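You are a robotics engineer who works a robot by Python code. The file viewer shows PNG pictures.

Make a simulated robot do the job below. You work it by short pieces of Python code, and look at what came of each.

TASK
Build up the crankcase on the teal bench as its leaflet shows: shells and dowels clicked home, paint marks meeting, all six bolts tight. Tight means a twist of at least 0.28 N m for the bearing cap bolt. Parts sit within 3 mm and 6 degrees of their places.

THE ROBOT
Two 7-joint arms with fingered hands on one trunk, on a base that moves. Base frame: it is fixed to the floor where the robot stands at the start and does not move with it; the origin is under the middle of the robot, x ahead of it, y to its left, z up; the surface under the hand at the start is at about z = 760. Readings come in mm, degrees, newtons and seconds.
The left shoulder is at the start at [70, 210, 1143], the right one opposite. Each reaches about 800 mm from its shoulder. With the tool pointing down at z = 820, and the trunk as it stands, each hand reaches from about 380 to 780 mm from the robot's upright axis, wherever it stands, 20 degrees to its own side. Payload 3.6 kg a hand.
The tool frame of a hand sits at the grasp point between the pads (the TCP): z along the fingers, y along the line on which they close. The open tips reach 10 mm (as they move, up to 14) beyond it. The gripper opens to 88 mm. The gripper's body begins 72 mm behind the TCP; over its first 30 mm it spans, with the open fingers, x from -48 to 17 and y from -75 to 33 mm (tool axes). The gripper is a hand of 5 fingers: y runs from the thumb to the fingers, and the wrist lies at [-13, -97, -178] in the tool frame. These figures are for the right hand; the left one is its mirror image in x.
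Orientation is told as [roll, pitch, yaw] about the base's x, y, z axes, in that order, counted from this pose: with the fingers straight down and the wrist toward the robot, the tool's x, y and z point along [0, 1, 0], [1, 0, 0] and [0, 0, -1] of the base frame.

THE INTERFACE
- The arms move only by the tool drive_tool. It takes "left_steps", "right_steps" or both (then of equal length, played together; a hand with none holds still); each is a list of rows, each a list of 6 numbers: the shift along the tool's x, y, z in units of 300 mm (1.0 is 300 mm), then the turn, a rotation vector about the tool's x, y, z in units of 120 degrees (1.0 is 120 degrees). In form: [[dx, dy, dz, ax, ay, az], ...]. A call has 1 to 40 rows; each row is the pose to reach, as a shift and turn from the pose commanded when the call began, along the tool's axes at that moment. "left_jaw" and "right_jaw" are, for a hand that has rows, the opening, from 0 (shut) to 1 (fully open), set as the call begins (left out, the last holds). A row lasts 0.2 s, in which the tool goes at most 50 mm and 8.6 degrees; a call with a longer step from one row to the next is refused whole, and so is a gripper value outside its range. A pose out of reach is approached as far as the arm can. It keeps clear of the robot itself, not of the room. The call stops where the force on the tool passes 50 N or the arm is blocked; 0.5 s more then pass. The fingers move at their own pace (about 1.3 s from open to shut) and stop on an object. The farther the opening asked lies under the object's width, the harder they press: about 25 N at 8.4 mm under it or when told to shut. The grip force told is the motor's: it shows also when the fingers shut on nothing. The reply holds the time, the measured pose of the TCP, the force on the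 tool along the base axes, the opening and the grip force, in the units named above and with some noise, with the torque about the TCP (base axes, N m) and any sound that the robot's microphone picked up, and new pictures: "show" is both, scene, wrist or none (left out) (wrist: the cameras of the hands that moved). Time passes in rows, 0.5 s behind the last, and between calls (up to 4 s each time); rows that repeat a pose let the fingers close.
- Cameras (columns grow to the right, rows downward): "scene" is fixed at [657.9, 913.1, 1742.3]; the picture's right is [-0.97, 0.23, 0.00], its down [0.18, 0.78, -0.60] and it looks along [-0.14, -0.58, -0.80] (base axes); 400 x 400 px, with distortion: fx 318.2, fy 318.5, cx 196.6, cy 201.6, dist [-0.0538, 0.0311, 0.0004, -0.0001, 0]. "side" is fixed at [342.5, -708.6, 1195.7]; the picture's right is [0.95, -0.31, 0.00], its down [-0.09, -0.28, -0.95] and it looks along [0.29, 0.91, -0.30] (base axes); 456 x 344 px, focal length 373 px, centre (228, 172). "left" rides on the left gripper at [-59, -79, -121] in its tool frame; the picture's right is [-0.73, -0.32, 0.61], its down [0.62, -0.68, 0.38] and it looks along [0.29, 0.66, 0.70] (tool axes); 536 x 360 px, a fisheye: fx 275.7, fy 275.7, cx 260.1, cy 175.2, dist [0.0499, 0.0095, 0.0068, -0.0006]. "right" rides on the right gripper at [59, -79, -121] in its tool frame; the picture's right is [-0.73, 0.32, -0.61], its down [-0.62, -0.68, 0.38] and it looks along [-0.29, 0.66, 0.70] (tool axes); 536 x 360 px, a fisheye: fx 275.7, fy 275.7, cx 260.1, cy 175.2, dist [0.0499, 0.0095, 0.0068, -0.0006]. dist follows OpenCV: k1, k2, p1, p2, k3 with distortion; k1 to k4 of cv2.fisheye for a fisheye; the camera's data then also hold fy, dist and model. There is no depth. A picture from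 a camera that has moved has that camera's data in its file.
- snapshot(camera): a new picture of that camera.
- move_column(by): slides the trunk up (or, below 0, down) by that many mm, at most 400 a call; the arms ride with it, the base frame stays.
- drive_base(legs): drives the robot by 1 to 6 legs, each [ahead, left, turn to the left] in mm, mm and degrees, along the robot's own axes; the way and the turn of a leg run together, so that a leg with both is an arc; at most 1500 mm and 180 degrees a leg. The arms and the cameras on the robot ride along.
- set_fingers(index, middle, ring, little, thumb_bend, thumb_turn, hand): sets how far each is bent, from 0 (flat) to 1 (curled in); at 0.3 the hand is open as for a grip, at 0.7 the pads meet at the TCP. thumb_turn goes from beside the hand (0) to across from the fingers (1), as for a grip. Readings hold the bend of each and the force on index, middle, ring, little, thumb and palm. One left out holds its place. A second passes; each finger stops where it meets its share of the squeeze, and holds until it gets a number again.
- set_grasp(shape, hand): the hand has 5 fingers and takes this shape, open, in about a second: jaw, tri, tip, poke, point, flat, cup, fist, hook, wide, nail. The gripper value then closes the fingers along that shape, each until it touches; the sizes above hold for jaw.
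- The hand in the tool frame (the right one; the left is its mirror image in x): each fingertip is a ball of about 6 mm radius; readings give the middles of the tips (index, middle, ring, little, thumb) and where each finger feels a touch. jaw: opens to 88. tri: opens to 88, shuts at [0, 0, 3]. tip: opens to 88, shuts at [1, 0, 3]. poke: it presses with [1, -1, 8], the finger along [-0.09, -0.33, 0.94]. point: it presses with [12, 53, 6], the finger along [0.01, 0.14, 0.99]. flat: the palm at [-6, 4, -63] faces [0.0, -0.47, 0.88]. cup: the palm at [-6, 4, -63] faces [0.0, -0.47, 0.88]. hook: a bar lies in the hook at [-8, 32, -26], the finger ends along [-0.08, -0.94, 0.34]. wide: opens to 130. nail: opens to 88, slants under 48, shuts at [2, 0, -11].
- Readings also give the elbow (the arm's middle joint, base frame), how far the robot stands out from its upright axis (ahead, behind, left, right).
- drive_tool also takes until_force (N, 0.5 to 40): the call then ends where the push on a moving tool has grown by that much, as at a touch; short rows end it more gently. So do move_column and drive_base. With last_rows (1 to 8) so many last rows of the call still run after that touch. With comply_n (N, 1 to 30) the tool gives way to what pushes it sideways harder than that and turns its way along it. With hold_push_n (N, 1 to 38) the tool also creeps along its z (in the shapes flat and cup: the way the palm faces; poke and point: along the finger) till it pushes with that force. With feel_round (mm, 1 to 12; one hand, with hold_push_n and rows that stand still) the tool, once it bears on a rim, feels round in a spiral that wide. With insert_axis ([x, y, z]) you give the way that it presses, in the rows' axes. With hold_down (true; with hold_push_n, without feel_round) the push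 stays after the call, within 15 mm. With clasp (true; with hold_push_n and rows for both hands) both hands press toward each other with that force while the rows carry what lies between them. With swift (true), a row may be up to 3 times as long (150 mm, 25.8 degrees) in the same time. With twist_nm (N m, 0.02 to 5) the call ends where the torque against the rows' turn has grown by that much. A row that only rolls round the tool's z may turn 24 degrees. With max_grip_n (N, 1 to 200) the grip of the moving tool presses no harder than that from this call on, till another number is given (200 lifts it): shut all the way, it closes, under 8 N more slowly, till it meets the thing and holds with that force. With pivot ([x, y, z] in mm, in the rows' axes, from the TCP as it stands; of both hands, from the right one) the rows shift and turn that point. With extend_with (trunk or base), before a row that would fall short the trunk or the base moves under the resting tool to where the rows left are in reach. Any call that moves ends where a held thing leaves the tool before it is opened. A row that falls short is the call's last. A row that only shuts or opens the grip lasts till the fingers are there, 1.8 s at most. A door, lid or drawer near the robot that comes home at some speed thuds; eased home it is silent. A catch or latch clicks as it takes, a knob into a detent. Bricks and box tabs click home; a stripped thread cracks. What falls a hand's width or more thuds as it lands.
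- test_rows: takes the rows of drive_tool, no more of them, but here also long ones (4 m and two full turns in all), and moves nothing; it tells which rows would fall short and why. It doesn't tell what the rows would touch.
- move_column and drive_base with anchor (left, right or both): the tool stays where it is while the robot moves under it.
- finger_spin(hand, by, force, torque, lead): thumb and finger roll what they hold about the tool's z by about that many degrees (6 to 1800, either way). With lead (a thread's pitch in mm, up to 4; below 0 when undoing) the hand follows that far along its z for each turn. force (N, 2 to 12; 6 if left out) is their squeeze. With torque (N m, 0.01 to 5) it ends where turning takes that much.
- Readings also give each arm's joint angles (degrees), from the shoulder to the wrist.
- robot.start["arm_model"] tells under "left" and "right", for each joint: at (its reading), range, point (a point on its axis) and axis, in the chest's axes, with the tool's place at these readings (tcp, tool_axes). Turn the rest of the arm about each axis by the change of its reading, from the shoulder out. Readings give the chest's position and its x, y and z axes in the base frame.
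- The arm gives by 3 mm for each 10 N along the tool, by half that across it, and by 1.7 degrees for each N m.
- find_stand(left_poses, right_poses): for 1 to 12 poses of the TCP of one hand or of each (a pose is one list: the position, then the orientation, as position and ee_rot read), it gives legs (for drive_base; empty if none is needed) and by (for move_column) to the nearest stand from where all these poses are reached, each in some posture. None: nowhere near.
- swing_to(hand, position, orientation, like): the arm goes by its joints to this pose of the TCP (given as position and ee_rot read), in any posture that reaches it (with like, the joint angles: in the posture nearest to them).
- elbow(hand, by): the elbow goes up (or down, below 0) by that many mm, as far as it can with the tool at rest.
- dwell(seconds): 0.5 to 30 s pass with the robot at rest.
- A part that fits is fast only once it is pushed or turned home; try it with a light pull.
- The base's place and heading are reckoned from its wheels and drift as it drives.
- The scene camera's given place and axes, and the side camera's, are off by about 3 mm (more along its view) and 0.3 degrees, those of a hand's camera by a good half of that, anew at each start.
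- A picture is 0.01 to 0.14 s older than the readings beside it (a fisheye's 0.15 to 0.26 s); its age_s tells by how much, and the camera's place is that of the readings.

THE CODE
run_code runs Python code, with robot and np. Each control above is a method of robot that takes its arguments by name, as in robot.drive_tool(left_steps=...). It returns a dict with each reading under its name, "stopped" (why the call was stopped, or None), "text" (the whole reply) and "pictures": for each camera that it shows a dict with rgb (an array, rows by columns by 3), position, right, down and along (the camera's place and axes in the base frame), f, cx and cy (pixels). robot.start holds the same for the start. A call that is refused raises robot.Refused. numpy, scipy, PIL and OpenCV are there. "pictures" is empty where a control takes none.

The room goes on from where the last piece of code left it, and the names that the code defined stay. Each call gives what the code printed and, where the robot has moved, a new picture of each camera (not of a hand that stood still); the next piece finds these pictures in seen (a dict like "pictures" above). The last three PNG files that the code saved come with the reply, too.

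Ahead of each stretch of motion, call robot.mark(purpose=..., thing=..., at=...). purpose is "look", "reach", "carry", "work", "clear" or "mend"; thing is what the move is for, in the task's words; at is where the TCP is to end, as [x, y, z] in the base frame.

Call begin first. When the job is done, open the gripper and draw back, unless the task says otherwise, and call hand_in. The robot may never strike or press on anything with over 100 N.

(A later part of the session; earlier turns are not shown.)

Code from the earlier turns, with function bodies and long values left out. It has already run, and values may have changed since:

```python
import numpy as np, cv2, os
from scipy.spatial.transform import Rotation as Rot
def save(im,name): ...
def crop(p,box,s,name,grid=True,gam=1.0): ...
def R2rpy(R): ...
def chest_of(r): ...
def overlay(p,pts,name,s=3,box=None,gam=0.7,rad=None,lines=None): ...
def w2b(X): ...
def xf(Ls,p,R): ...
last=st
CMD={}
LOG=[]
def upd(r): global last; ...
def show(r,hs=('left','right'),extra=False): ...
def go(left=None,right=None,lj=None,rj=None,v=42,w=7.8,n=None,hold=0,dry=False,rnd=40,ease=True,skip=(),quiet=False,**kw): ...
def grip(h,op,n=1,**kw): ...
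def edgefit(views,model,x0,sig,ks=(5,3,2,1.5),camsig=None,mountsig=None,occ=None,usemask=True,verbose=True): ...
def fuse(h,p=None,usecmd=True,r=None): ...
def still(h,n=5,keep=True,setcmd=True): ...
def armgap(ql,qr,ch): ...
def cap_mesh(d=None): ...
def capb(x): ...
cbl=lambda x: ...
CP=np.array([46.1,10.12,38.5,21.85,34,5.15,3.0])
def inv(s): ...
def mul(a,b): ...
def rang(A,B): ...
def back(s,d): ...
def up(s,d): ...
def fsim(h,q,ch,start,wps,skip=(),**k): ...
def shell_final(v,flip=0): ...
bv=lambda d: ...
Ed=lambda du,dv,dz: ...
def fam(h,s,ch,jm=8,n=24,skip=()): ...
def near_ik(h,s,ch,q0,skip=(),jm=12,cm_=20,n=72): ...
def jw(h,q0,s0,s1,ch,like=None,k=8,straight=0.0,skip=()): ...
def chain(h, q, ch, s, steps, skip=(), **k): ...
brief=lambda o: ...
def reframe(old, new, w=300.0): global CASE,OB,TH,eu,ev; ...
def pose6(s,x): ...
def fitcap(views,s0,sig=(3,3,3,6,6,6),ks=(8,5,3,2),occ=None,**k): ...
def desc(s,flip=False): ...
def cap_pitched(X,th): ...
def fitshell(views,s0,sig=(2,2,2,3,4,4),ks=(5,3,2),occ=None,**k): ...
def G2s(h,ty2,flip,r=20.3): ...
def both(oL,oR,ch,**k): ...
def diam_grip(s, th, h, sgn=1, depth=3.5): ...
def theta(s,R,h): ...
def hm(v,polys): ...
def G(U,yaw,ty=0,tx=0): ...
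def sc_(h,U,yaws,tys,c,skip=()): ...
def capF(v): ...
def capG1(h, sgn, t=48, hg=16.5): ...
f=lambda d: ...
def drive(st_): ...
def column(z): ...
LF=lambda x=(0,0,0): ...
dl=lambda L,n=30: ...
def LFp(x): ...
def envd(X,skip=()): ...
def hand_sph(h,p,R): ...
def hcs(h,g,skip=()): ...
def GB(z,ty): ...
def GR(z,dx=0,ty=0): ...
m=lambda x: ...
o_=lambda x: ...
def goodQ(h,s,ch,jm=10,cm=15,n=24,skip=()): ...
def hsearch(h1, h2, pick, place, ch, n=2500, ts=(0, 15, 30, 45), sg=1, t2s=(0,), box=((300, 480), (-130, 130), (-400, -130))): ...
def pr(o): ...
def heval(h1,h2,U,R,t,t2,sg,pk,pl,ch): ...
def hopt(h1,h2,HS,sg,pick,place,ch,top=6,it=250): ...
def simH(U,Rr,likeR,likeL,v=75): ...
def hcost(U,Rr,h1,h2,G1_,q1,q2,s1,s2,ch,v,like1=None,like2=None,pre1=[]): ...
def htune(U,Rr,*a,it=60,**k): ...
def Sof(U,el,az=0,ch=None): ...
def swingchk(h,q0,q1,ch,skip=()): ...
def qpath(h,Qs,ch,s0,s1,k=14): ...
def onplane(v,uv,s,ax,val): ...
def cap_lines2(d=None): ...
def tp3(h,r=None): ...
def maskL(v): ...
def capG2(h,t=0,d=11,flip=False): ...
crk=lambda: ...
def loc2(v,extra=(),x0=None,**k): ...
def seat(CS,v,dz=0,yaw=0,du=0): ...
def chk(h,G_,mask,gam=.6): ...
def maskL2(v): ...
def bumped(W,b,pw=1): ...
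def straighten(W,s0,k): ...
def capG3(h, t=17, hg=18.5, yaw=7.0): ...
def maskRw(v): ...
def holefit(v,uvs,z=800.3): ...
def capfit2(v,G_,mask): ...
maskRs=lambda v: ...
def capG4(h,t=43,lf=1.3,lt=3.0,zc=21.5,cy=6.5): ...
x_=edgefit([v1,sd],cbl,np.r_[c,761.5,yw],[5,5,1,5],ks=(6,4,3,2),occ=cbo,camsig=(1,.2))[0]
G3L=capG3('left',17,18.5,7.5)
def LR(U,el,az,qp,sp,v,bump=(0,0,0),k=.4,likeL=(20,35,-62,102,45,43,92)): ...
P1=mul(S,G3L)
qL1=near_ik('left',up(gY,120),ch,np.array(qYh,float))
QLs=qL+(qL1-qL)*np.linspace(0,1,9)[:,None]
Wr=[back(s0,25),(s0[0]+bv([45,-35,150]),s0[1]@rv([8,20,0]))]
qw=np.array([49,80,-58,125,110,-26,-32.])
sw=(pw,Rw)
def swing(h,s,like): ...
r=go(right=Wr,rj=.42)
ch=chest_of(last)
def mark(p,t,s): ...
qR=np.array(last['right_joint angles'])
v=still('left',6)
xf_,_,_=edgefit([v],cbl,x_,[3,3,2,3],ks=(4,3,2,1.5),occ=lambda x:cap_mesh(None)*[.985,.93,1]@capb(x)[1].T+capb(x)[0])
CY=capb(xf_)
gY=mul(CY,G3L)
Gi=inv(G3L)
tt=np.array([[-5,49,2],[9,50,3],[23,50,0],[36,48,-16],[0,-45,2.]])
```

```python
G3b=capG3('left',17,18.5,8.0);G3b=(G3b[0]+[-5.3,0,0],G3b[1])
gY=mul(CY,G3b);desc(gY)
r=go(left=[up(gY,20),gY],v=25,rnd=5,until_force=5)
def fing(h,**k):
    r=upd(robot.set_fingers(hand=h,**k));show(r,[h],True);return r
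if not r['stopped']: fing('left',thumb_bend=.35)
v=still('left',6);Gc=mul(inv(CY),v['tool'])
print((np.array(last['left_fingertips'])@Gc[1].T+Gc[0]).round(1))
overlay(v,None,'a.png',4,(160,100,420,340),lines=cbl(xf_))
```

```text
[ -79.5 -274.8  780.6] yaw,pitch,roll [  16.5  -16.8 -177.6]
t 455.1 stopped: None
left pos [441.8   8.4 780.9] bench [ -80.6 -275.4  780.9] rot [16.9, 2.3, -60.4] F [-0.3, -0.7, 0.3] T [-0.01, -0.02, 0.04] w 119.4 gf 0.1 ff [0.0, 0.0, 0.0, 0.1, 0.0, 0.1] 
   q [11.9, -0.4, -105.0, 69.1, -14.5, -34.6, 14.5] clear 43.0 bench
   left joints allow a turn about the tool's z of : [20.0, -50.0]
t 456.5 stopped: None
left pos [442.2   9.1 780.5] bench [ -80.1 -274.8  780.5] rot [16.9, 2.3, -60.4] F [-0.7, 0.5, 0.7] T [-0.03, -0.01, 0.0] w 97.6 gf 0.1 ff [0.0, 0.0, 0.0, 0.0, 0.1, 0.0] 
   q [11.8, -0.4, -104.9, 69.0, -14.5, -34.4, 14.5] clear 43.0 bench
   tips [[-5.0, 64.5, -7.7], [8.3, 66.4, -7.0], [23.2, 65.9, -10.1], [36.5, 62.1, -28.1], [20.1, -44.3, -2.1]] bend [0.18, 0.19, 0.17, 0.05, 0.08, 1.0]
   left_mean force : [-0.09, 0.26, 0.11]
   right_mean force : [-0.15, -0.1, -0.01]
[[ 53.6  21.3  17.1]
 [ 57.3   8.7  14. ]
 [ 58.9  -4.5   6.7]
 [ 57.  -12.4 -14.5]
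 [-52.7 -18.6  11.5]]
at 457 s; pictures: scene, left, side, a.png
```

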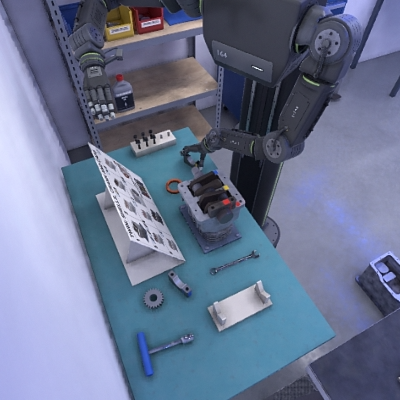

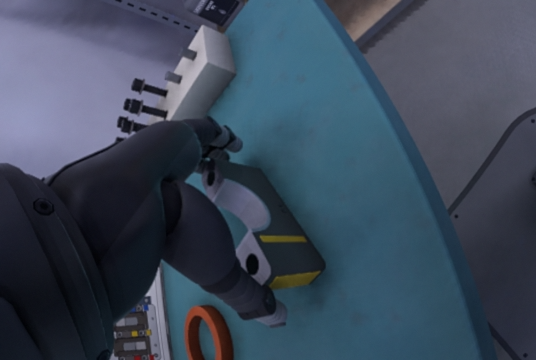

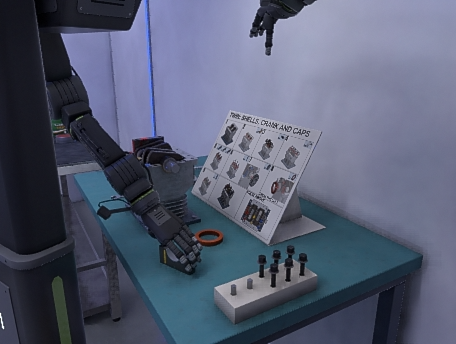

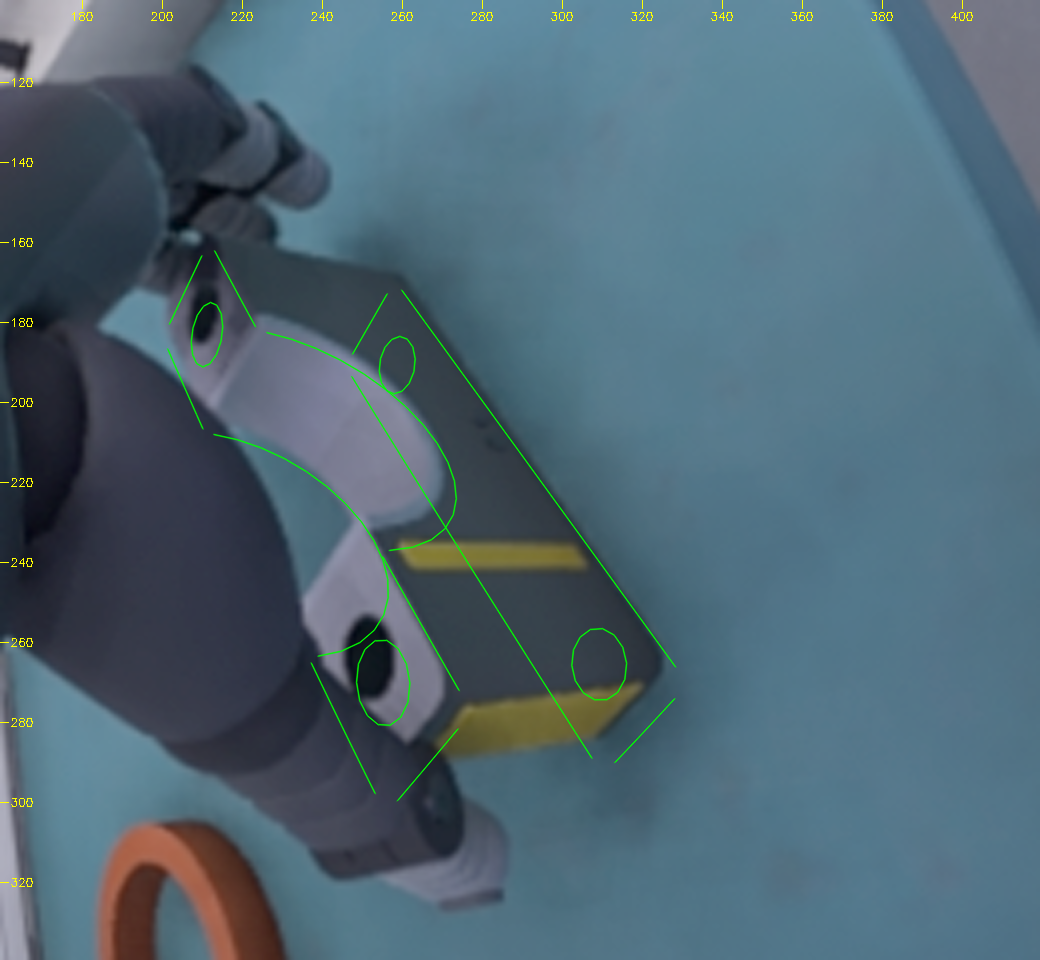

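```python
prev=None
for i,r in enumerate(LOG):
    for h in ('left','right'):
        if r.get(h+'_shape')=='wide' or (h+'_shape' in r and r[h+'_shape'] not in('jaw','tri','tip','nail','poke') and r['clock']>330):
            k=(h,tuple(np.round(r[h+'_fingertips'][4])),tuple(np.round(r[h+'_fingertips'][1])))
            if k!=prev and r['clock']>330: print(i,r['clock'],h,r[h+'_shape'],'w',r[h+'_gripper_width'],'th',r[h+'_fingertips'][4],'mid',r[h+'_fingertips'][1],'idx',r[h+'_fingertips'][0][1],r[h+'_bend'],r[h+'_finger forces'])
            prev=k
print(last['text'])
```

```text
182 342.3 right wide w 116.8 th [-1.2, -66.7, -9.3] mid [-9.7, 66.0, -9.1] idx 65.7 [0.15, 0.19, 0.17, 0.2, 0.0, 1.0] [0.0, 0.0, 0.1, 0.0, 0.1, 0.1]
183 343.2 right wide w 129.8 th [-0.1, -71.1, -12.9] mid [-9.9, 71.1, -10.4] idx 71.1 [0.13, 0.15, 0.12, 0.0, 0.0, 1.0] [0.0, 0.1, 0.0, 0.0, 0.0, 0.1]
184 344.8 right wide w 109.5 th [1.3, -60.8, -4.8] mid [-9.4, 60.1, -2.1] idx 59.4 [0.24, 0.23, 0.22, 0.15, 0.0, 1.0] [0.1, 0.0, 0.0, 0.0, 0.5, 0.0]
185 345.9 right wide w 91.3 th [0.4, -45.8, 0.9] mid [-10.5, 54.2, 2.3] idx 36.3 [0.38, 0.28, 0.29, 0.34, 0.38, 0.97] [4.3, 10.0, 7.6, 0.0, 22.4, 0.0]
186 346.4 right wide w 78.6 th [1.0, -45.6, 1.3] mid [-10.5, 54.2, 2.3] idx 36.3 [0.38, 0.27, 0.28, 0.36, 0.39, 0.97] [3.5, 17.7, 11.5, 0.0, 34.2, 0.1]
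187 347.8 right wide w 80.3 th [0.2, -44.7, 1.4] mid [-9.4, 55.4, 1.8] idx 37.9 [0.38, 0.26, 0.27, 0.36, 0.41, 0.97] [4.6, 20.8, 16.8, 0.0, 38.0, 0.0]
191 358.5 right wide w 79.5 th [0.2, -44.7, 1.4] mid [-11.4, 54.2, 3.4] idx 38.6 [0.38, 0.27, 0.27, 0.36, 0.42, 0.97] [1.6, 19.7, 15.4, 0.0, 34.7, 0.0]
196 366.4 right wide w 115.4 th [0.0, -65.0, -5.9] mid [-8.9, 64.6, -5.4] idx 61.7 [0.21, 0.21, 0.19, 0.1, 0.0, 1.0] [0.1, 0.0, 0.0, 0.1, 0.0, 0.0]
207 375.4 right wide w 85.7 th [1.0, -49.8, 1.3] mid [-10.4, 51.3, 1.7] idx 51.4 [0.3, 0.29, 0.29, 0.33, 0.37, 0.97] [14.5, 6.9, 3.8, 0.0, 27.8, 0.0]
208 375.9 right wide w 85.5 th [0.3, -50.0, 1.6] mid [-8.8, 50.4, 1.7] idx 51.4 [0.3, 0.29, 0.29, 0.33, 0.37, 0.97] [14.5, 6.8, 3.9, 0.0, 27.9, 0.0]
209 376.8 right wide w 85.4 th [-3.6, -49.6, 1.0] mid [-8.8, 50.4, 1.7] idx 51.4 [0.31, 0.29, 0.29, 0.33, 0.3, 0.99] [13.4, 7.4, 4.8, 0.0, 25.7, 0.0]
210 377.3 right wide w 85.2 th [-1.5, -49.2, 1.4] mid [-9.8, 50.9, 2.0] idx 51.4 [0.31, 0.29, 0.29, 0.33, 0.36, 0.98] [14.2, 7.2, 4.6, 0.0, 25.8, 0.0]
211 378.7 right wide w 85.0 th [1.3, -50.0, 1.4] mid [-9.8, 50.9, 2.0] idx 51.4 [0.31, 0.29, 0.29, 0.33, 0.37, 0.97] [14.6, 6.8, 3.9, 0.0, 25.4, 0.0]
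212 380.2 right wide w 85.1 th [1.3, -50.0, 1.4] mid [-9.5, 50.8, 3.8] idx 51.4 [0.31, 0.29, 0.29, 0.33, 0.37, 0.97] [14.1, 7.0, 4.2, 0.0, 25.7, 0.0]
213 380.7 right wide w 85.2 th [-1.8, -49.6, 1.7] mid [-8.8, 51.5, 1.8] idx 51.4 [0.31, 0.29, 0.29, 0.33, 0.37, 0.98] [14.1, 7.7, 4.6, 0.1, 26.1, 0.1]
214 381.5 right wide w 84.3 th [-1.1, -50.1, 1.0] mid [-9.8, 50.2, 3.5] idx 49.4 [0.31, 0.3, 0.3, 0.33, 0.3, 0.98] [13.5, 7.1, 3.8, 0.0, 23.5, 0.1]
216 383.6 right wide w 117.1 th [0.0, -65.4, -6.8] mid [-9.7, 63.7, -6.7] idx 63.7 [0.2, 0.2, 0.18, 0.1, 0.0, 1.0] [0.0, 0.0, 0.0, 0.0, 0.0, 0.0]
218 387.7 right wide w 117.0 th [0.0, -65.4, -6.8] mid [-8.7, 65.4, -6.4] idx 63.7 [0.19, 0.2, 0.18, 0.09, 0.0, 1.0] [0.0, 0.0, 0.1, 0.0, 0.0, 0.0]
233 409.1 right wide w 110.7 th [0.6, -60.8, -4.5] mid [-9.1, 61.1, -4.2] idx 59.7 [0.23, 0.23, 0.21, 0.13, 0.0, 1.0] [0.0, 0.1, 0.1, 0.0, 0.0, 0.0]
235 411.0 right wide w 114.2 th [-0.6, -62.8, -6.0] mid [-9.9, 62.7, -5.0] idx 62.3 [0.21, 0.21, 0.19, 0.1, 0.0, 1.0] [0.0, 0.0, 0.1, 0.0, 0.0, 0.0]
236 412.3 right wide w 87.7 th [0.3, -49.5, 1.9] mid [-8.8, 52.0, 1.6] idx 52.0 [0.3, 0.29, 0.29, 0.35, 0.3, 0.97] [12.4, 6.9, 4.2, 0.1, 23.8, 0.1]
237 412.8 right wide w 87.1 th [-0.3, -48.2, 2.0] mid [-9.5, 53.6, 2.1] idx 52.0 [0.3, 0.28, 0.29, 0.34, 0.3, 0.97] [12.7, 6.9, 4.9, 0.0, 24.8, 0.0]
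238 413.9 right wide w 74.5 th [0.2, -43.7, 2.3] mid [-9.1, 42.7, 3.2] idx 43.8 [0.36, 0.36, 0.36, 0.36, 0.36, 0.98] [0.0, 0.0, 0.0, 0.0, 0.1, 0.1]
240 416.8 right wide w 116.5 th [0.3, -65.7, -7.4] mid [-9.9, 65.9, -5.9] idx 64.5 [0.19, 0.2, 0.18, 0.08, 0.0, 1.0] [0.0, 0.1, 0.0, 0.1, 0.1, 0.0]
242 418.6 right wide w 88.6 th [0.1, -43.8, 3.0] mid [-10.7, 57.3, -0.1] idx 30.5 [0.46, 0.25, 0.26, 0.36, 0.34, 1.0] [3.1, 9.5, 5.0, 0.1, 18.6, 0.1]
243 420.4 right wide w 76.8 th [0.3, -46.7, 1.7] mid [-9.7, 55.6, 2.2] idx 27.4 [0.5, 0.26, 0.27, 0.4, 0.34, 0.98] [2.4, 15.0, 8.9, 0.1, 24.0, 0.1]
244 420.9 right wide w 83.2 th [-0.3, -47.4, 1.4] mid [-8.8, 56.6, 1.6] idx 35.7 [0.43, 0.26, 0.27, 0.4, 0.34, 0.98] [0.8, 6.2, 5.4, 0.1, 10.3, 0.1]
245 421.9 right fingers w 69.0 th [2.0, -42.2, 1.7] mid [-8.8, 56.4, 0.2] idx 40.7 [0.38, 0.26, 0.28, 0.4, 0.44, 0.97] [0.0, 10.0, 7.6, 0.1, 17.7, 0.0]
246 422.4 right fingers w 69.0 th [0.7, -42.6, 2.6] mid [-8.8, 56.4, 0.2] idx 40.7 [0.38, 0.26, 0.28, 0.4, 0.44, 0.97] [0.0, 10.0, 7.5, 0.1, 17.6, 0.0]
247 423.5 right fingers w 68.7 th [-0.4, -43.5, 1.8] mid [-8.8, 56.4, 0.2] idx 40.7 [0.39, 0.26, 0.28, 0.4, 0.44, 0.97] [0.0, 10.0, 7.6, 0.0, 17.5, 0.0]
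248 425.3 right wide w 117.5 th [0.4, -65.2, -7.2] mid [-9.0, 64.8, -6.1] idx 63.9 [0.2, 0.2, 0.17, 0.09, 0.0, 1.0] [0.1, 0.1, 0.1, 0.0, 0.0, 0.0]
249 425.9 right wide w 116.7 th [0.4, -65.2, -7.2] mid [-9.2, 63.8, -6.1] idx 63.9 [0.2, 0.2, 0.17, 0.09, 0.0, 1.0] [0.1, 0.1, 0.0, 0.0, 0.0, 0.0]
251 428.2 right wide w 101.5 th [0.0, -54.5, -3.1] mid [-10.1, 54.7, -0.8] idx 35.3 [0.43, 0.27, 0.27, 0.38, 0.0, 1.0] [2.1, 4.5, 2.2, 0.1, 10.6, 0.0]
252 430.0 right wide w 69.7 th [0.0, -47.7, 1.8] mid [-10.7, 53.0, 2.2] idx 17.8 [0.6, 0.28, 0.3, 0.47, 0.35, 0.98] [6.1, 16.2, 5.1, 0.0, 22.1, 0.0]
253 430.5 right wide w 76.1 th [-1.3, -48.3, 1.4] mid [-10.7, 53.0, 2.2] idx 19.4 [0.6, 0.28, 0.3, 0.5, 0.34, 0.99] [5.3, 17.0, 7.1, 0.0, 24.7, 0.0]
255 433.5 right wide w 121.2 th [-0.3, -67.4, -9.5] mid [-9.4, 66.2, -7.7] idx 64.9 [0.18, 0.19, 0.17, 0.06, 0.0, 1.0] [0.0, 0.0, 0.0, 0.0, 0.1, 0.0]
256 434.0 right wide w 120.7 th [-0.5, -66.0, -9.0] mid [-8.8, 65.6, -6.5] idx 64.9 [0.18, 0.19, 0.17, 0.06, 0.0, 1.0] [0.0, 0.0, 0.0, 0.0, 0.0, 0.1]
259 438.7 right wide w 70.8 th [-0.1, -43.2, 2.5] mid [-9.3, 41.2, 3.1] idx 42.8 [0.37, 0.38, 0.37, 0.38, 0.37, 0.98] [0.0, 0.1, 0.0, 0.0, 0.0, 0.0]
262 441.5 right wide w 56.2 th [-0.1, -34.2, 3.2] mid [-8.8, 32.8, 3.5] idx 33.1 [0.45, 0.45, 0.45, 0.45, 0.44, 0.99] [0.0, 0.1, 0.0, 0.0, 0.1, 0.1]
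266 450.6 left wide w 127.1 th [0.3, -69.6, -12.4] mid [8.7, 68.5, -8.0] idx 70.0 [0.13, 0.18, 0.17, 0.1, 0.0, 1.0] [0.1, 0.1, 0.0, 0.0, 0.1, 0.1]
267 451.9 left wide w 120.2 th [-0.4, -66.4, -8.6] mid [8.3, 66.4, -7.0] idx 64.5 [0.18, 0.19, 0.17, 0.05, 0.0, 1.0] [0.0, 0.0, 0.0, 0.0, 0.0, 0.0]
270 456.5 left fingers w 97.6 th [20.1, -44.3, -2.1] mid [8.3, 66.4, -7.0] idx 64.5 [0.18, 0.19, 0.17, 0.05, 0.08, 1.0] [0.0, 0.0, 0.0, 0.0, 0.1, 0.0]
271 457.0 left fingers w 99.5 th [19.5, -46.3, -1.2] mid [8.3, 66.4, -7.0] idx 64.5 [0.18, 0.19, 0.17, 0.05, 0.33, 1.0] [0.1, 0.1, 0.1, 0.0, 0.1, 0.0]
clock: 457.0
left_position: [441.8, 9.5, 780.5]
left_ee_rot: [16.9, 2.3, -60.4]
left_force: [0.0, -0.4, 0.1]
left_mean force: [-0.39, 0.68, 0.69]
left_torque: [0.02, 0.0, 0.03]
left_gripper_width: 99.5
left_finger_force: 0.2
left_shape: fingers
left_bend: [0.18, 0.19, 0.17, 0.05, 0.33, 1.0]
left_finger forces: [0.1, 0.1, 0.1, 0.0, 0.1, 0.0]
left_fingertips: [[-5.0, 64.5, -7.7], [8.3, 66.4, -7.0], [23.2, 65.9, -10.1], [36.5, 62.1, -28.1], [19.5, -46.3, -1.2]]
left_joint angles: [11.9, -0.3, -105.0, 69.0, -14.5, -34.4, 14.5]
left_elbow: [240.9, 290.1, 1097.3]
right_position: [715.3, 202.2, 1228.6]
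right_ee_rot: [1.9, -27.7, 93.1]
right_force: [-0.7, 0.1, 1.2]
right_mean force: [0.14, -0.09, -0.37]
right_torque: [0.02, 0.01, 0.0]
right_gripper_width: 82.2
right_finger_force: 0.1
right_shape: jaw
right_bend: [0.33, 0.3, 0.3, 0.3, 0.34, 0.97]
right_finger forces: [0.1, 0.0, 0.0, 0.1, 0.0, 0.1]
right_fingertips: [[5.4, 45.6, 3.0], [-9.8, 49.8, 2.9], [-22.6, 50.9, -0.5], [-35.9, 48.2, -16.1], [-0.2, -50.6, 0.9]]
right_joint angles: [51.3, 80.4, -60.3, 125.3, 110.4, -25.7, -32.0]
right_elbow: [666.1, -247.7, 1364.8]
trunk travel left (down, up): [-937.0, 3.0]
robot x, y, heading: [249.3, 73.1, 37.3]
stands out: [508.0, 267.0, 267.0, 580.0]
chest position: [252.0, 73.9, 1400.6]
chest axes: [[0.7957, 0.6057, -0.0013], [-0.6057, 0.7957, 0.0014], [0.0018, -0.0003, 1.0]]
at 457 s; pictures: none, as the robot has not moved
```

```python
hm(v,[[(0,100),(245,115),(245,160),(205,162),(195,185),(225,215),(236,255),(255,285),(290,290),(290,360),(0,360)]])
x0=xf_+[1.5,-2,0,0]
xg,_,_=edgefit([v],cbl,x0,[3,3,1,3],ks=(6,4,3,2,1.5),occ=lambda x:cap_mesh(None)*[.985,.93,1]@capb(x)[1].T+capb(x)[0])
overlay(v,None,'a.png',5,(190,140,350,320),lines=cbl(xg))
CY=capb(xg);Gc=mul(inv(CY),v['tool']);print(Gc[0].round(1),G3b[0].round(1),Rot.from_matrix(Gc[1]@G3b[1].T).as_rotvec(degrees=True).round(1),CP)
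```

```text
fit [ -70.1  -283.97  761.89  -66.66] sd [0.35 0.16 0.3  0.22] [(89, 0.26)]
[-13.1   5.   20.4] [-8.6  5.7 19.7] [ 0.  -0.1 -1.5] [46.1  10.12 38.5  21.85 34.    5.15  3.  ]
at 457 s; pictures: a.png
```

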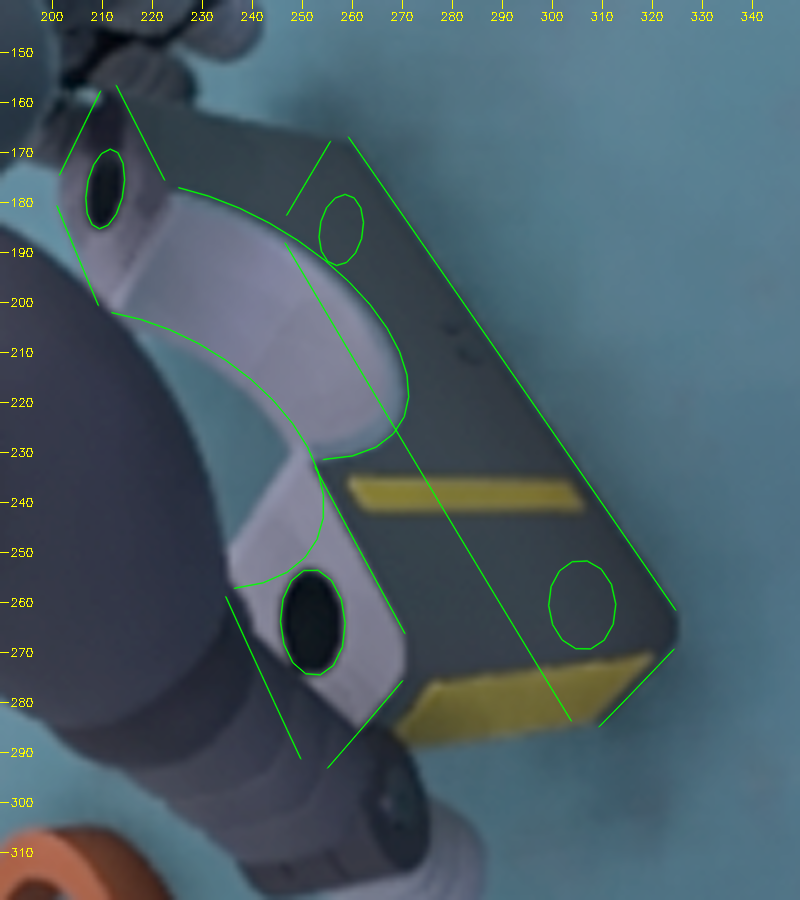

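```python
gY=mul(CY,G3b)
mark('mend','yellow bearing cap',gY)
go(left=[gY],lj=.9,hold=2)
print(last['left_fingertips'],last['left_bend'],last['left_shape'])
Gc=mul(inv(CY),fuse('left'));print((np.array(last['left_fingertips'])@Gc[1].T+Gc[0]).round(1))
if last['left_shape']=='wide' and abs(last['left_fingertips'][4][0])<5:
    mark('reach','yellow bearing cap',gY)
    grip('left',.52)
    v=still('left',5);show(last,['left'],True)
    print((np.array(last['left_fingertips'])@Gc[1].T+Gc[0]).round(1))
    overlay(v,None,'a.png',4,(160,100,420,340),lines=cbl(xg))
```

```text
t 457.8 stopped: None
left pos [442.5   7.2 780.4] bench [ -80.2 -276.7  780.4] rot [16.9, 2.5, -62.1] F [-0.2, -0.6, 0.4] T [0.01, 0.01, -0.03] w 116.7 gf 0.1 ff [0.1, 0.1, 0.0, 0.0, 0.0, 0.0] 
   q [12.6, -1.1, -105.9, 68.5, -12.7, -34.0, 13.2] clear 43.0 bench
   left_mean force : [-0.54, -0.56, -0.33]
   right_mean force : [-0.49, 0.06, -0.25]
   left joints allow a turn about the tool's z of : [10.0, -50.0]
[[-6.1, 63.4, -7.0], [9.3, 64.9, -6.1], [23.1, 64.3, -9.1], [36.6, 61.2, -27.7], [0.9, -64.8, -6.7]] [0.19, 0.2, 0.18, 0.08, 0.0, 1.0] wide
[[ 52.6  22.1  17.9]
 [ 56.3   7.4  14.4]
 [ 57.6  -4.9   7.5]
 [ 56.5 -12.6 -14.3]
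 [-73.3  -1.9  10.7]]
t 459.3 stopped: None
left pos [443.5   7.4 782. ] bench [ -79.2 -276.8  782. ] rot [16.6, 2.8, -62.0] F [-1.6, 2.2, 4.4] T [0.1, 0.17, 0.02] w 81.7 gf 25.1 ff [1.4, 16.2, 9.9, 0.0, 29.5, 0.0] 
   q [12.8, -1.1, -106.0, 68.8, -12.1, -34.5, 12.9] clear 44.0 bench
   tips [[-4.7, 31.3, 6.3], [10.5, 59.4, 0.4], [25.3, 56.7, -2.4], [35.8, 44.0, -13.6], [-1.8, -42.1, 2.6]] bend [0.44, 0.24, 0.25, 0.35, 0.35, 0.97]
   left_mean force : [-0.26, 0.84, 2.01]
   left_touch : [[-0.1, 30.7, 6.5], [10.6, 55.7, -0.4], [23.4, 52.9, -8.4], None, [-1.7, -35.5, -17.9]]
   right_mean force : [-0.02, -0.12, 0.06]
   left joints allow a turn about the tool's z of : [10.0, -50.0]
t 459.8 stopped: None
left pos [443.6   7.3 782. ] bench [ -79.1 -276.9  782. ] rot [16.8, 2.7, -61.9] F [-1.4, 2.2, 4.0] T [0.06, 0.09, 0.01] w 81.4 gf 24.9 ff [1.5, 16.7, 9.5, 0.0, 29.1, 0.0] 
   q [12.8, -1.1, -106.0, 68.8, -12.3, -34.5, 12.9] clear 44.0 bench
   tips [[-4.9, 31.3, 4.9], [10.5, 59.4, 0.4], [24.2, 57.4, -3.5], [35.8, 44.0, -13.6], [-1.8, -42.1, 2.6]] bend [0.44, 0.24, 0.25, 0.35, 0.35, 0.97]
   left_mean force : [-0.78, 2.23, 3.63]
   left_touch : [[-1.4, 32.2, 6.8], [10.2, 56.3, -0.5], [24.7, 53.2, -7.8], None, [-0.8, -34.9, -18.5]]
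   right_mean force : [0.17, 0.0, -0.42]
   _dw : True
[[ 21.   13.1  27.6]
 [ 51.    3.6  20. ]
 [ 50.9  -8.5  12.3]
 [ 39.3 -18.3  -1.3]
 [-51.3   1.   21.4]]
at 460 s; pictures: scene, left, side, a.png
```

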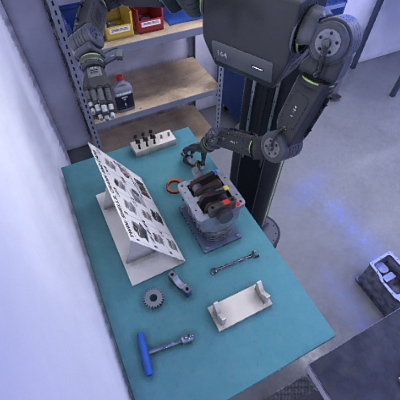

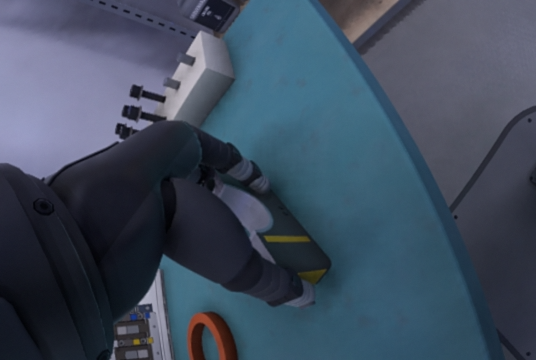

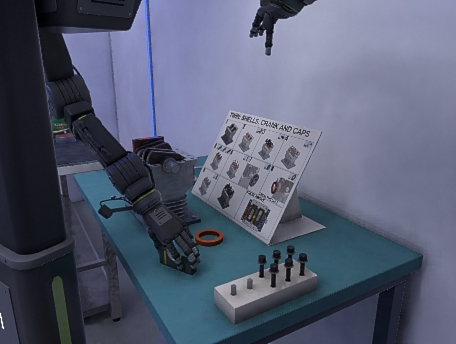

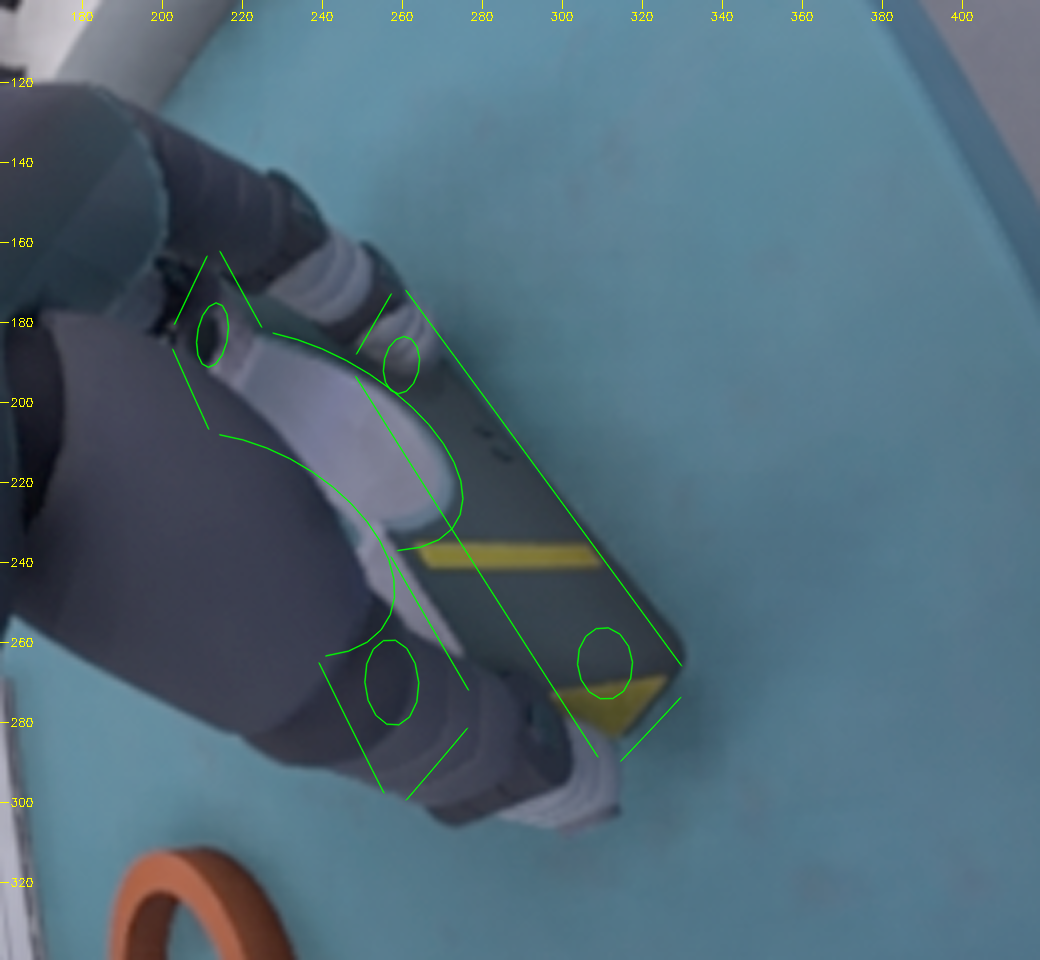

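```python
mark('carry','yellow bearing cap',P1)
go(left=[up(CMD['left'],13)],v=4,ease=False,quiet=True)
v=still('left',5);show(last,['left'],True)
hm(v,[[(0,100),(245,115),(272,175),(268,198),(250,198),(225,183),(205,185),(235,210),(252,255),(300,275),(318,295),(318,360),(0,360)]])
Gh=mul(inv(CY),gY)
s=capfit2(v,inv(Gh),lambda v:None);Gt=mul(inv(v['tool']),s);desc(s,True);print(inv(Gt)[0].round(1),Rot.from_matrix(inv(Gt)[1]@G3b[1].T).as_rotvec(degrees=True).round(1))
```

```text
t 461.6 stopped: None
left pos [443.7   6.2 794.7] bench [ -79.2 -278.   794.7] rot [16.8, 2.7, -62.0] F [-0.1, -0.2, -3.2] T [0.02, 0.01, 0.02] w 81.0 gf 25.1 ff [2.6, 15.6, 12.1, 0.0, 27.1, 0.0] 
   q [13.5, 0.0, -106.0, 72.8, -11.1, -37.0, 12.0] clear 56.0 bench
   tips [[-4.9, 31.3, 4.9], [9.8, 58.4, -0.1], [22.7, 57.0, -3.6], [35.8, 44.0, -13.6], [1.4, -42.2, 2.6]] bend [0.44, 0.24, 0.25, 0.35, 0.35, 0.98]
   left_mean force : [0.27, -0.09, -3.51]
   left_touch : [[-1.1, 31.6, 7.3], [9.0, 55.9, 0.2], [22.2, 53.0, -8.2], None, [0.4, -36.2, -17.3]]
   right_mean force : [0.22, 0.55, 0.23]
   _dw : True
fit [ 3.71 -1.45  1.92 -0.31  0.96 -2.08] sd [0.46 0.61 0.63 0.55 0.56 0.52] [(41, 0.16)]
[ -67.5 -286.4  811.7] yaw,pitch,roll [-64.6  -0.6  -0.4]
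[-12.8   6.6  17.6] [ 0.3 -1.   2.1]
at 462 s; pictures: scene, left, side, a.png
```

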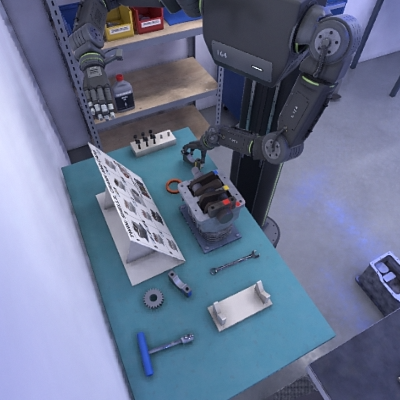

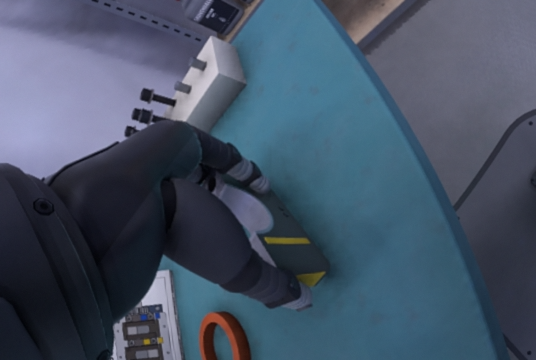

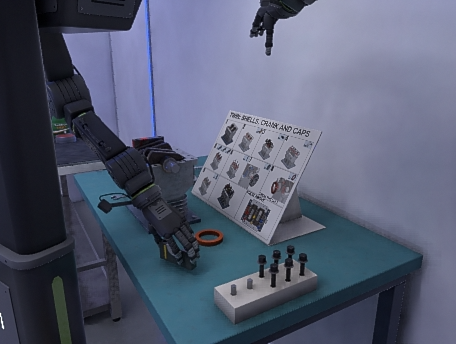

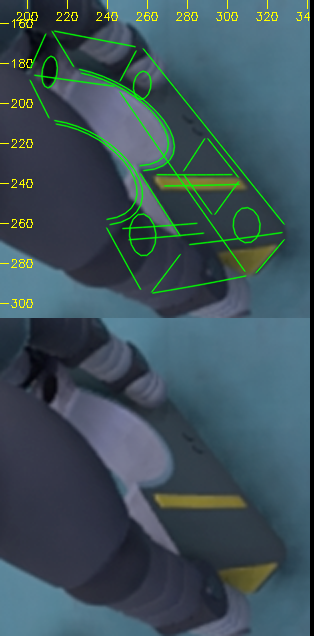

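```python
fing('left',index=.24)
v=still('left',5);show(last,['left'],True)
crop(v,(160,100,420,340),3,'a.png',gam=.7)
```

```text
t 462.7 stopped: None
left pos [443.8   6.2 794.7] bench [ -79.1 -278.   794.7] rot [16.7, 2.5, -62.0] F [-1.3, -0.4, -4.2] T [0.05, 0.04, 0.01] w 76.5 gf 26.2 ff [0.1, 14.7, 11.5, 0.0, 25.7, 0.1] 
   q [13.5, 0.0, -106.0, 72.8, -11.1, -36.9, 12.0] clear 56.0 bench
   tips [[-5.4, 47.4, 3.2], [8.7, 58.4, 1.0], [22.4, 55.9, -2.9], [35.8, 44.0, -13.6], [1.4, -44.2, 2.9]] bend [0.31, 0.25, 0.26, 0.35, 0.36, 0.98]
   left_mean force : [0.08, 0.15, -3.81]
   left_touch : [None, [8.1, 55.2, 1.1], [22.4, 51.9, -7.5], None, [-0.1, -37.7, -16.8]]
   right_mean force : [-0.26, 0.09, -0.17]
t 463.2 stopped: None
left pos [443.8   6.2 794.6] bench [ -79.1 -278.   794.6] rot [16.7, 2.5, -62.0] F [0.2, 0.5, -4.1] T [0.01, 0.1, -0.02] w 76.8 gf 26.3 ff [0.0, 14.8, 11.5, 0.0, 25.8, 0.0] 
   q [13.5, 0.0, -106.0, 72.8, -11.1, -36.9, 12.0] clear 56.0 bench
   tips [[-4.4, 46.7, 2.8], [8.7, 58.4, 1.0], [22.4, 55.9, -2.9], [35.8, 44.0, -13.6], [1.4, -44.2, 2.9]] bend [0.31, 0.25, 0.26, 0.35, 0.35, 0.98]
   left_mean force : [0.2, 0.47, -3.56]
   left_touch : [None, [7.7, 56.1, 0.6], [22.4, 51.4, -6.9], None, [0.1, -37.2, -16.6]]
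   right_mean force : [0.12, 0.11, -0.04]
   _dw : True
at 463 s; pictures: scene, left, side, a.png
```

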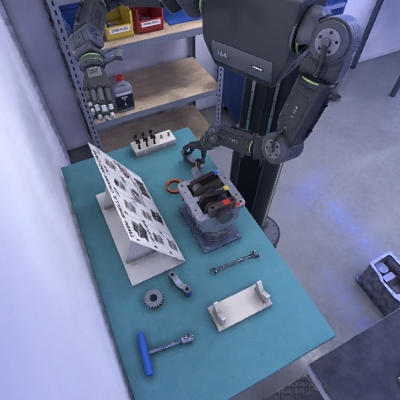

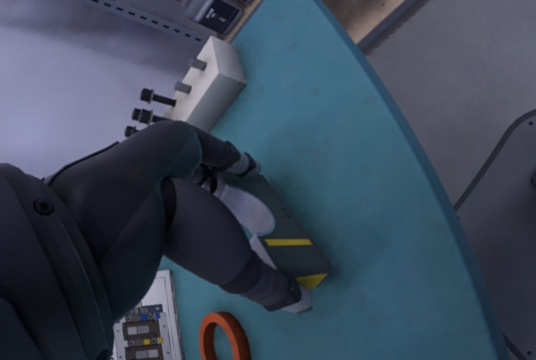

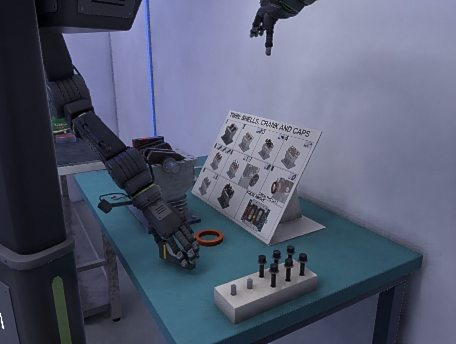

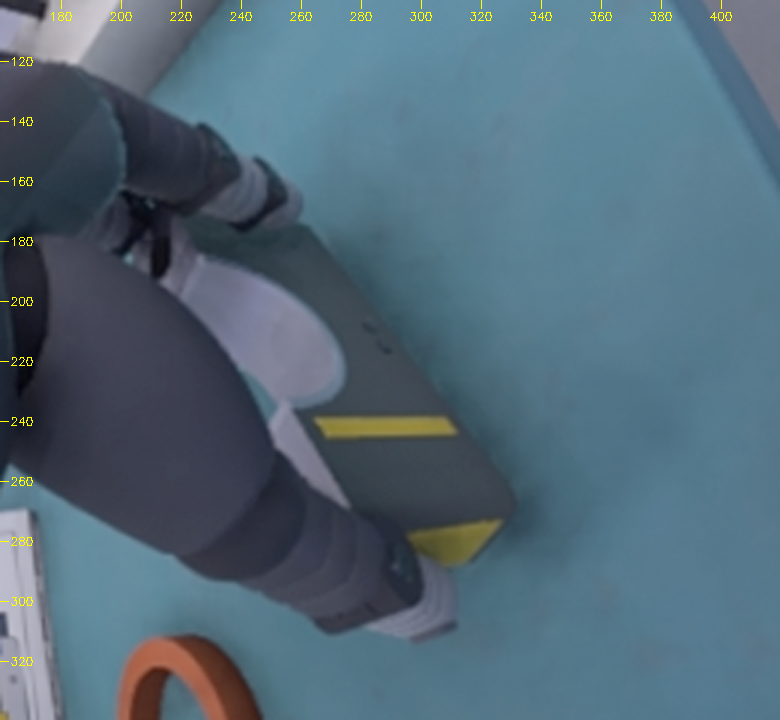

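```python
mLw=lambda v:hm(v,[[(0,100),(245,115),(264,165),(258,179),(222,180),(205,185),(235,210),(252,255),(298,275),(318,295),(318,360),(0,360)]])
s=capfit2(v,Gt,mLw);Gt=mul(inv(v['tool']),s);GL=inv(Gt);desc(s,True);print(GL[0].round(1),Rot.from_matrix(GL[1]@G3b[1].T).as_rotvec(degrees=True).round(1))
print((np.array(last['left_fingertips'])@GL[1].T+GL[0]).round(1))
ch=chest_of(last);S=Sof((440,-40,-220),-38,-20,ch);P1=mul(S,GL)
G2R=capG2('right');G2R=(G2R[0]+[-4,0,0],G2R[1]);P2=mul(S,G2R)
qL=np.array(last['left_joint angles']);qR=np.array(last['right_joint angles'])
h0=up(CMD['left'],45);q0=fsim('left',qL,ch,CMD['left'],[h0])['q'];qH=near_ik('left',P1,ch,np.array([49,31,-96,89,56,57,104.]))
WL=[h0]+bumped(straighten(qpath('left',[q0,(q0+qH)/2,qH],ch,h0,P1),h0,.4),(40,-60,60))
oL=fsim('left',qL,ch,CMD['left'],WL,rnd=15);oL['W']=WL;print(qH.round(),brief(oL));print(oL['Q'][::2].round())
oR=fsim('right',qR,ch,CMD['right'],[back(P2,80)]);oR['W']=[back(P2,80)];print(brief(oR))
print(both(oL,oR,ch,rnd=15))
print([ (w2b(w[0]).round().tolist(),round(float(min(x.min() for x in envd(mul(w,Gt)[0][None]).values())))) for w in WL])
```

```text
fit [-0.86 -0.58  0.93 -1.92 -0.55  0.37] sd [0.4  0.47 0.52 0.51 0.47 0.43] [(52, 0.25)]
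[ -67.4 -285.7  810.7] yaw,pitch,roll [-65.   -0.1  -2.3]
[-11.8   6.7  17. ] [ 2.2 -0.5  1.7]
[[ 33.5  17.4  23.6]
 [ 47.3   7.7  18.3]
 [ 47.1  -4.2  10. ]
 [ 37.6 -15.   -5.1]
 [-55.1  -2.6  16.9]]
[ 48.  32. -96.  90.  54.  56. 101.] {'q': [59, 30, -111, 90, 66, 65, 96], 'jm': 16.0, 'c': 58.0, 'hc': 60.0, 'err': 0.3, 'n': 22.0}
[[  15.    2. -106.   79.   -9.  -41.   11.]
 [  19.    5. -102.   90.    2.  -42.   12.]
 [  22.    6.  -97.   94.   15.  -37.   15.]
 [  25.    8.  -92.   96.   27.  -31.   19.]
 [  28.   11.  -88.   97.   39.  -25.   22.]
 [  32.   14.  -87.   98.   53.  -16.   25.]
 [  44.   17.  -97.   98.   74.    2.   27.]
 [  57.   19. -110.   97.   73.   24.   50.]
 [  59.   23. -112.   96.   69.   38.   67.]
 [  60.   27. -112.   94.   67.   52.   82.]
 [  59.   30. -111.   91.   66.   63.   94.]]
{'q': [50, 73, -57, 130, 121, -24, -44], 'jm': 14.0, 'c': 185.0, 'hc': 159.0, 'err': 0.5, 'n': 4.0}
[357, 327, 305, 285, 268, 253, 241, 228, 215, 205, 198, 186, 168, 150, 136, 127, 118, 114, 119, 131, 138, 140]
[([-79.0, -278.0, 839.0], 96), ([-60.0, -284.0, 863.0], 119), ([-40.0, -288.0, 889.0], 144), ([-20.0, -290.0, 917.0], 156), ([1.0, -290.0, 946.0], 160), ([23.0, -286.0, 975.0], 156), ([44.0, -277.0, 1003.0], 156), ([64.0, -264.0, 1031.0], 159), ([84.0, -245.0, 1059.0], 165), ([101.0, -221.0, 1085.0], 175), ([117.0, -191.0, 1110.0], 184), ([131.0, -156.0, 1133.0], 184), ([141.0, -117.0, 1156.0], 187), ([148.0, -74.0, 1177.0], 195), ([153.0, -28.0, 1197.0], 201)]
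at 463 s; pictures: a.png
```

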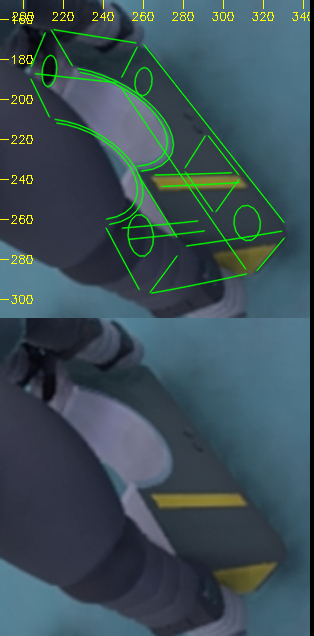

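```python
mark('carry','yellow bearing cap',P1)
r=go(left=WL,right=[back(P2,80)],rj=.45,rnd=15,v=40,w=7)
vr=still('right',6);vl=still('left',6);show(last,['left'],True)
sl=mul(vl['tool'],Gt)
save(np.hstack([overlay(vl,None,None,3,(160,100,420,340),lines=xf(cap_lines2(),*sl)),overlay(vr,None,None,3,(100,100,360,340),lines=xf(cap_lines2(),*sl))]),'a.png')
```

```text
t 469.0 stopped: None
left pos [ 615.   299.6 1197.2] bench [ 151.   -28.2 1197.2] rot [-123.3, -8.1, 22.8] F [-0.7, 0.1, -4.2] T [0.01, 0.02, 0.0] w 79.0 gf 26.6 ff [0.0, 15.4, 11.7, 0.0, 27.3, 0.0] 
   q [56.8, 30.8, -108.0, 91.4, 64.6, 62.9, 95.6] clear 57.0 capR
right pos [ 643.   241.5 1266.3] bench [ 165.9  -90.9 1266.3] rot [0.3, -38.0, 107.0] F [-0.7, -0.1, 0.8] T [0.01, 0.0, 0.01] w 39.4 gf 0.0 ff [0.0, 0.0, 0.1, 0.1, 0.0, 0.0] 
   q [48.2, 73.8, -55.0, 130.4, 121.3, -24.5, -44.9] clear 158.0 self
   left_touch : [None, [9.2, 53.8, 1.0], [23.0, 52.2, -7.9], None, [0.6, -37.0, -17.2]]
   left joints allow a turn about the tool's z of : [40.0, -70.0]
   right joints allow a turn about the tool's z of : [10.0, -170.0]
t 469.5 stopped: None
left pos [ 614.7  299.5 1197.5] bench [ 150.7  -28.2 1197.5] rot [-123.2, -8.1, 22.8] F [0.2, -0.1, -3.8] T [0.05, 0.05, -0.03] w 79.0 gf 27.1 ff [0.1, 15.5, 11.6, 0.1, 27.2, 0.0] 
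   q [56.8, 30.9, -108.0, 91.5, 64.6, 62.8, 95.5] clear 58.0 capR
   tips [[-5.0, 50.4, 2.1], [10.6, 57.7, 0.7], [24.0, 55.8, -3.1], [35.8, 44.0, -13.6], [3.0, -44.4, 3.3]] bend [0.3, 0.25, 0.26, 0.35, 0.35, 0.99]
   left_mean force : [-0.17, -0.09, -3.6]
   left_touch : [None, [9.5, 54.1, 0.7], [22.9, 51.9, -7.6], None, [0.7, -37.1, -17.0]]
   right_mean force : [0.0, 0.32, -0.08]
   _dw : True
at 470 s; pictures: scene, right, left, side, a.png
```

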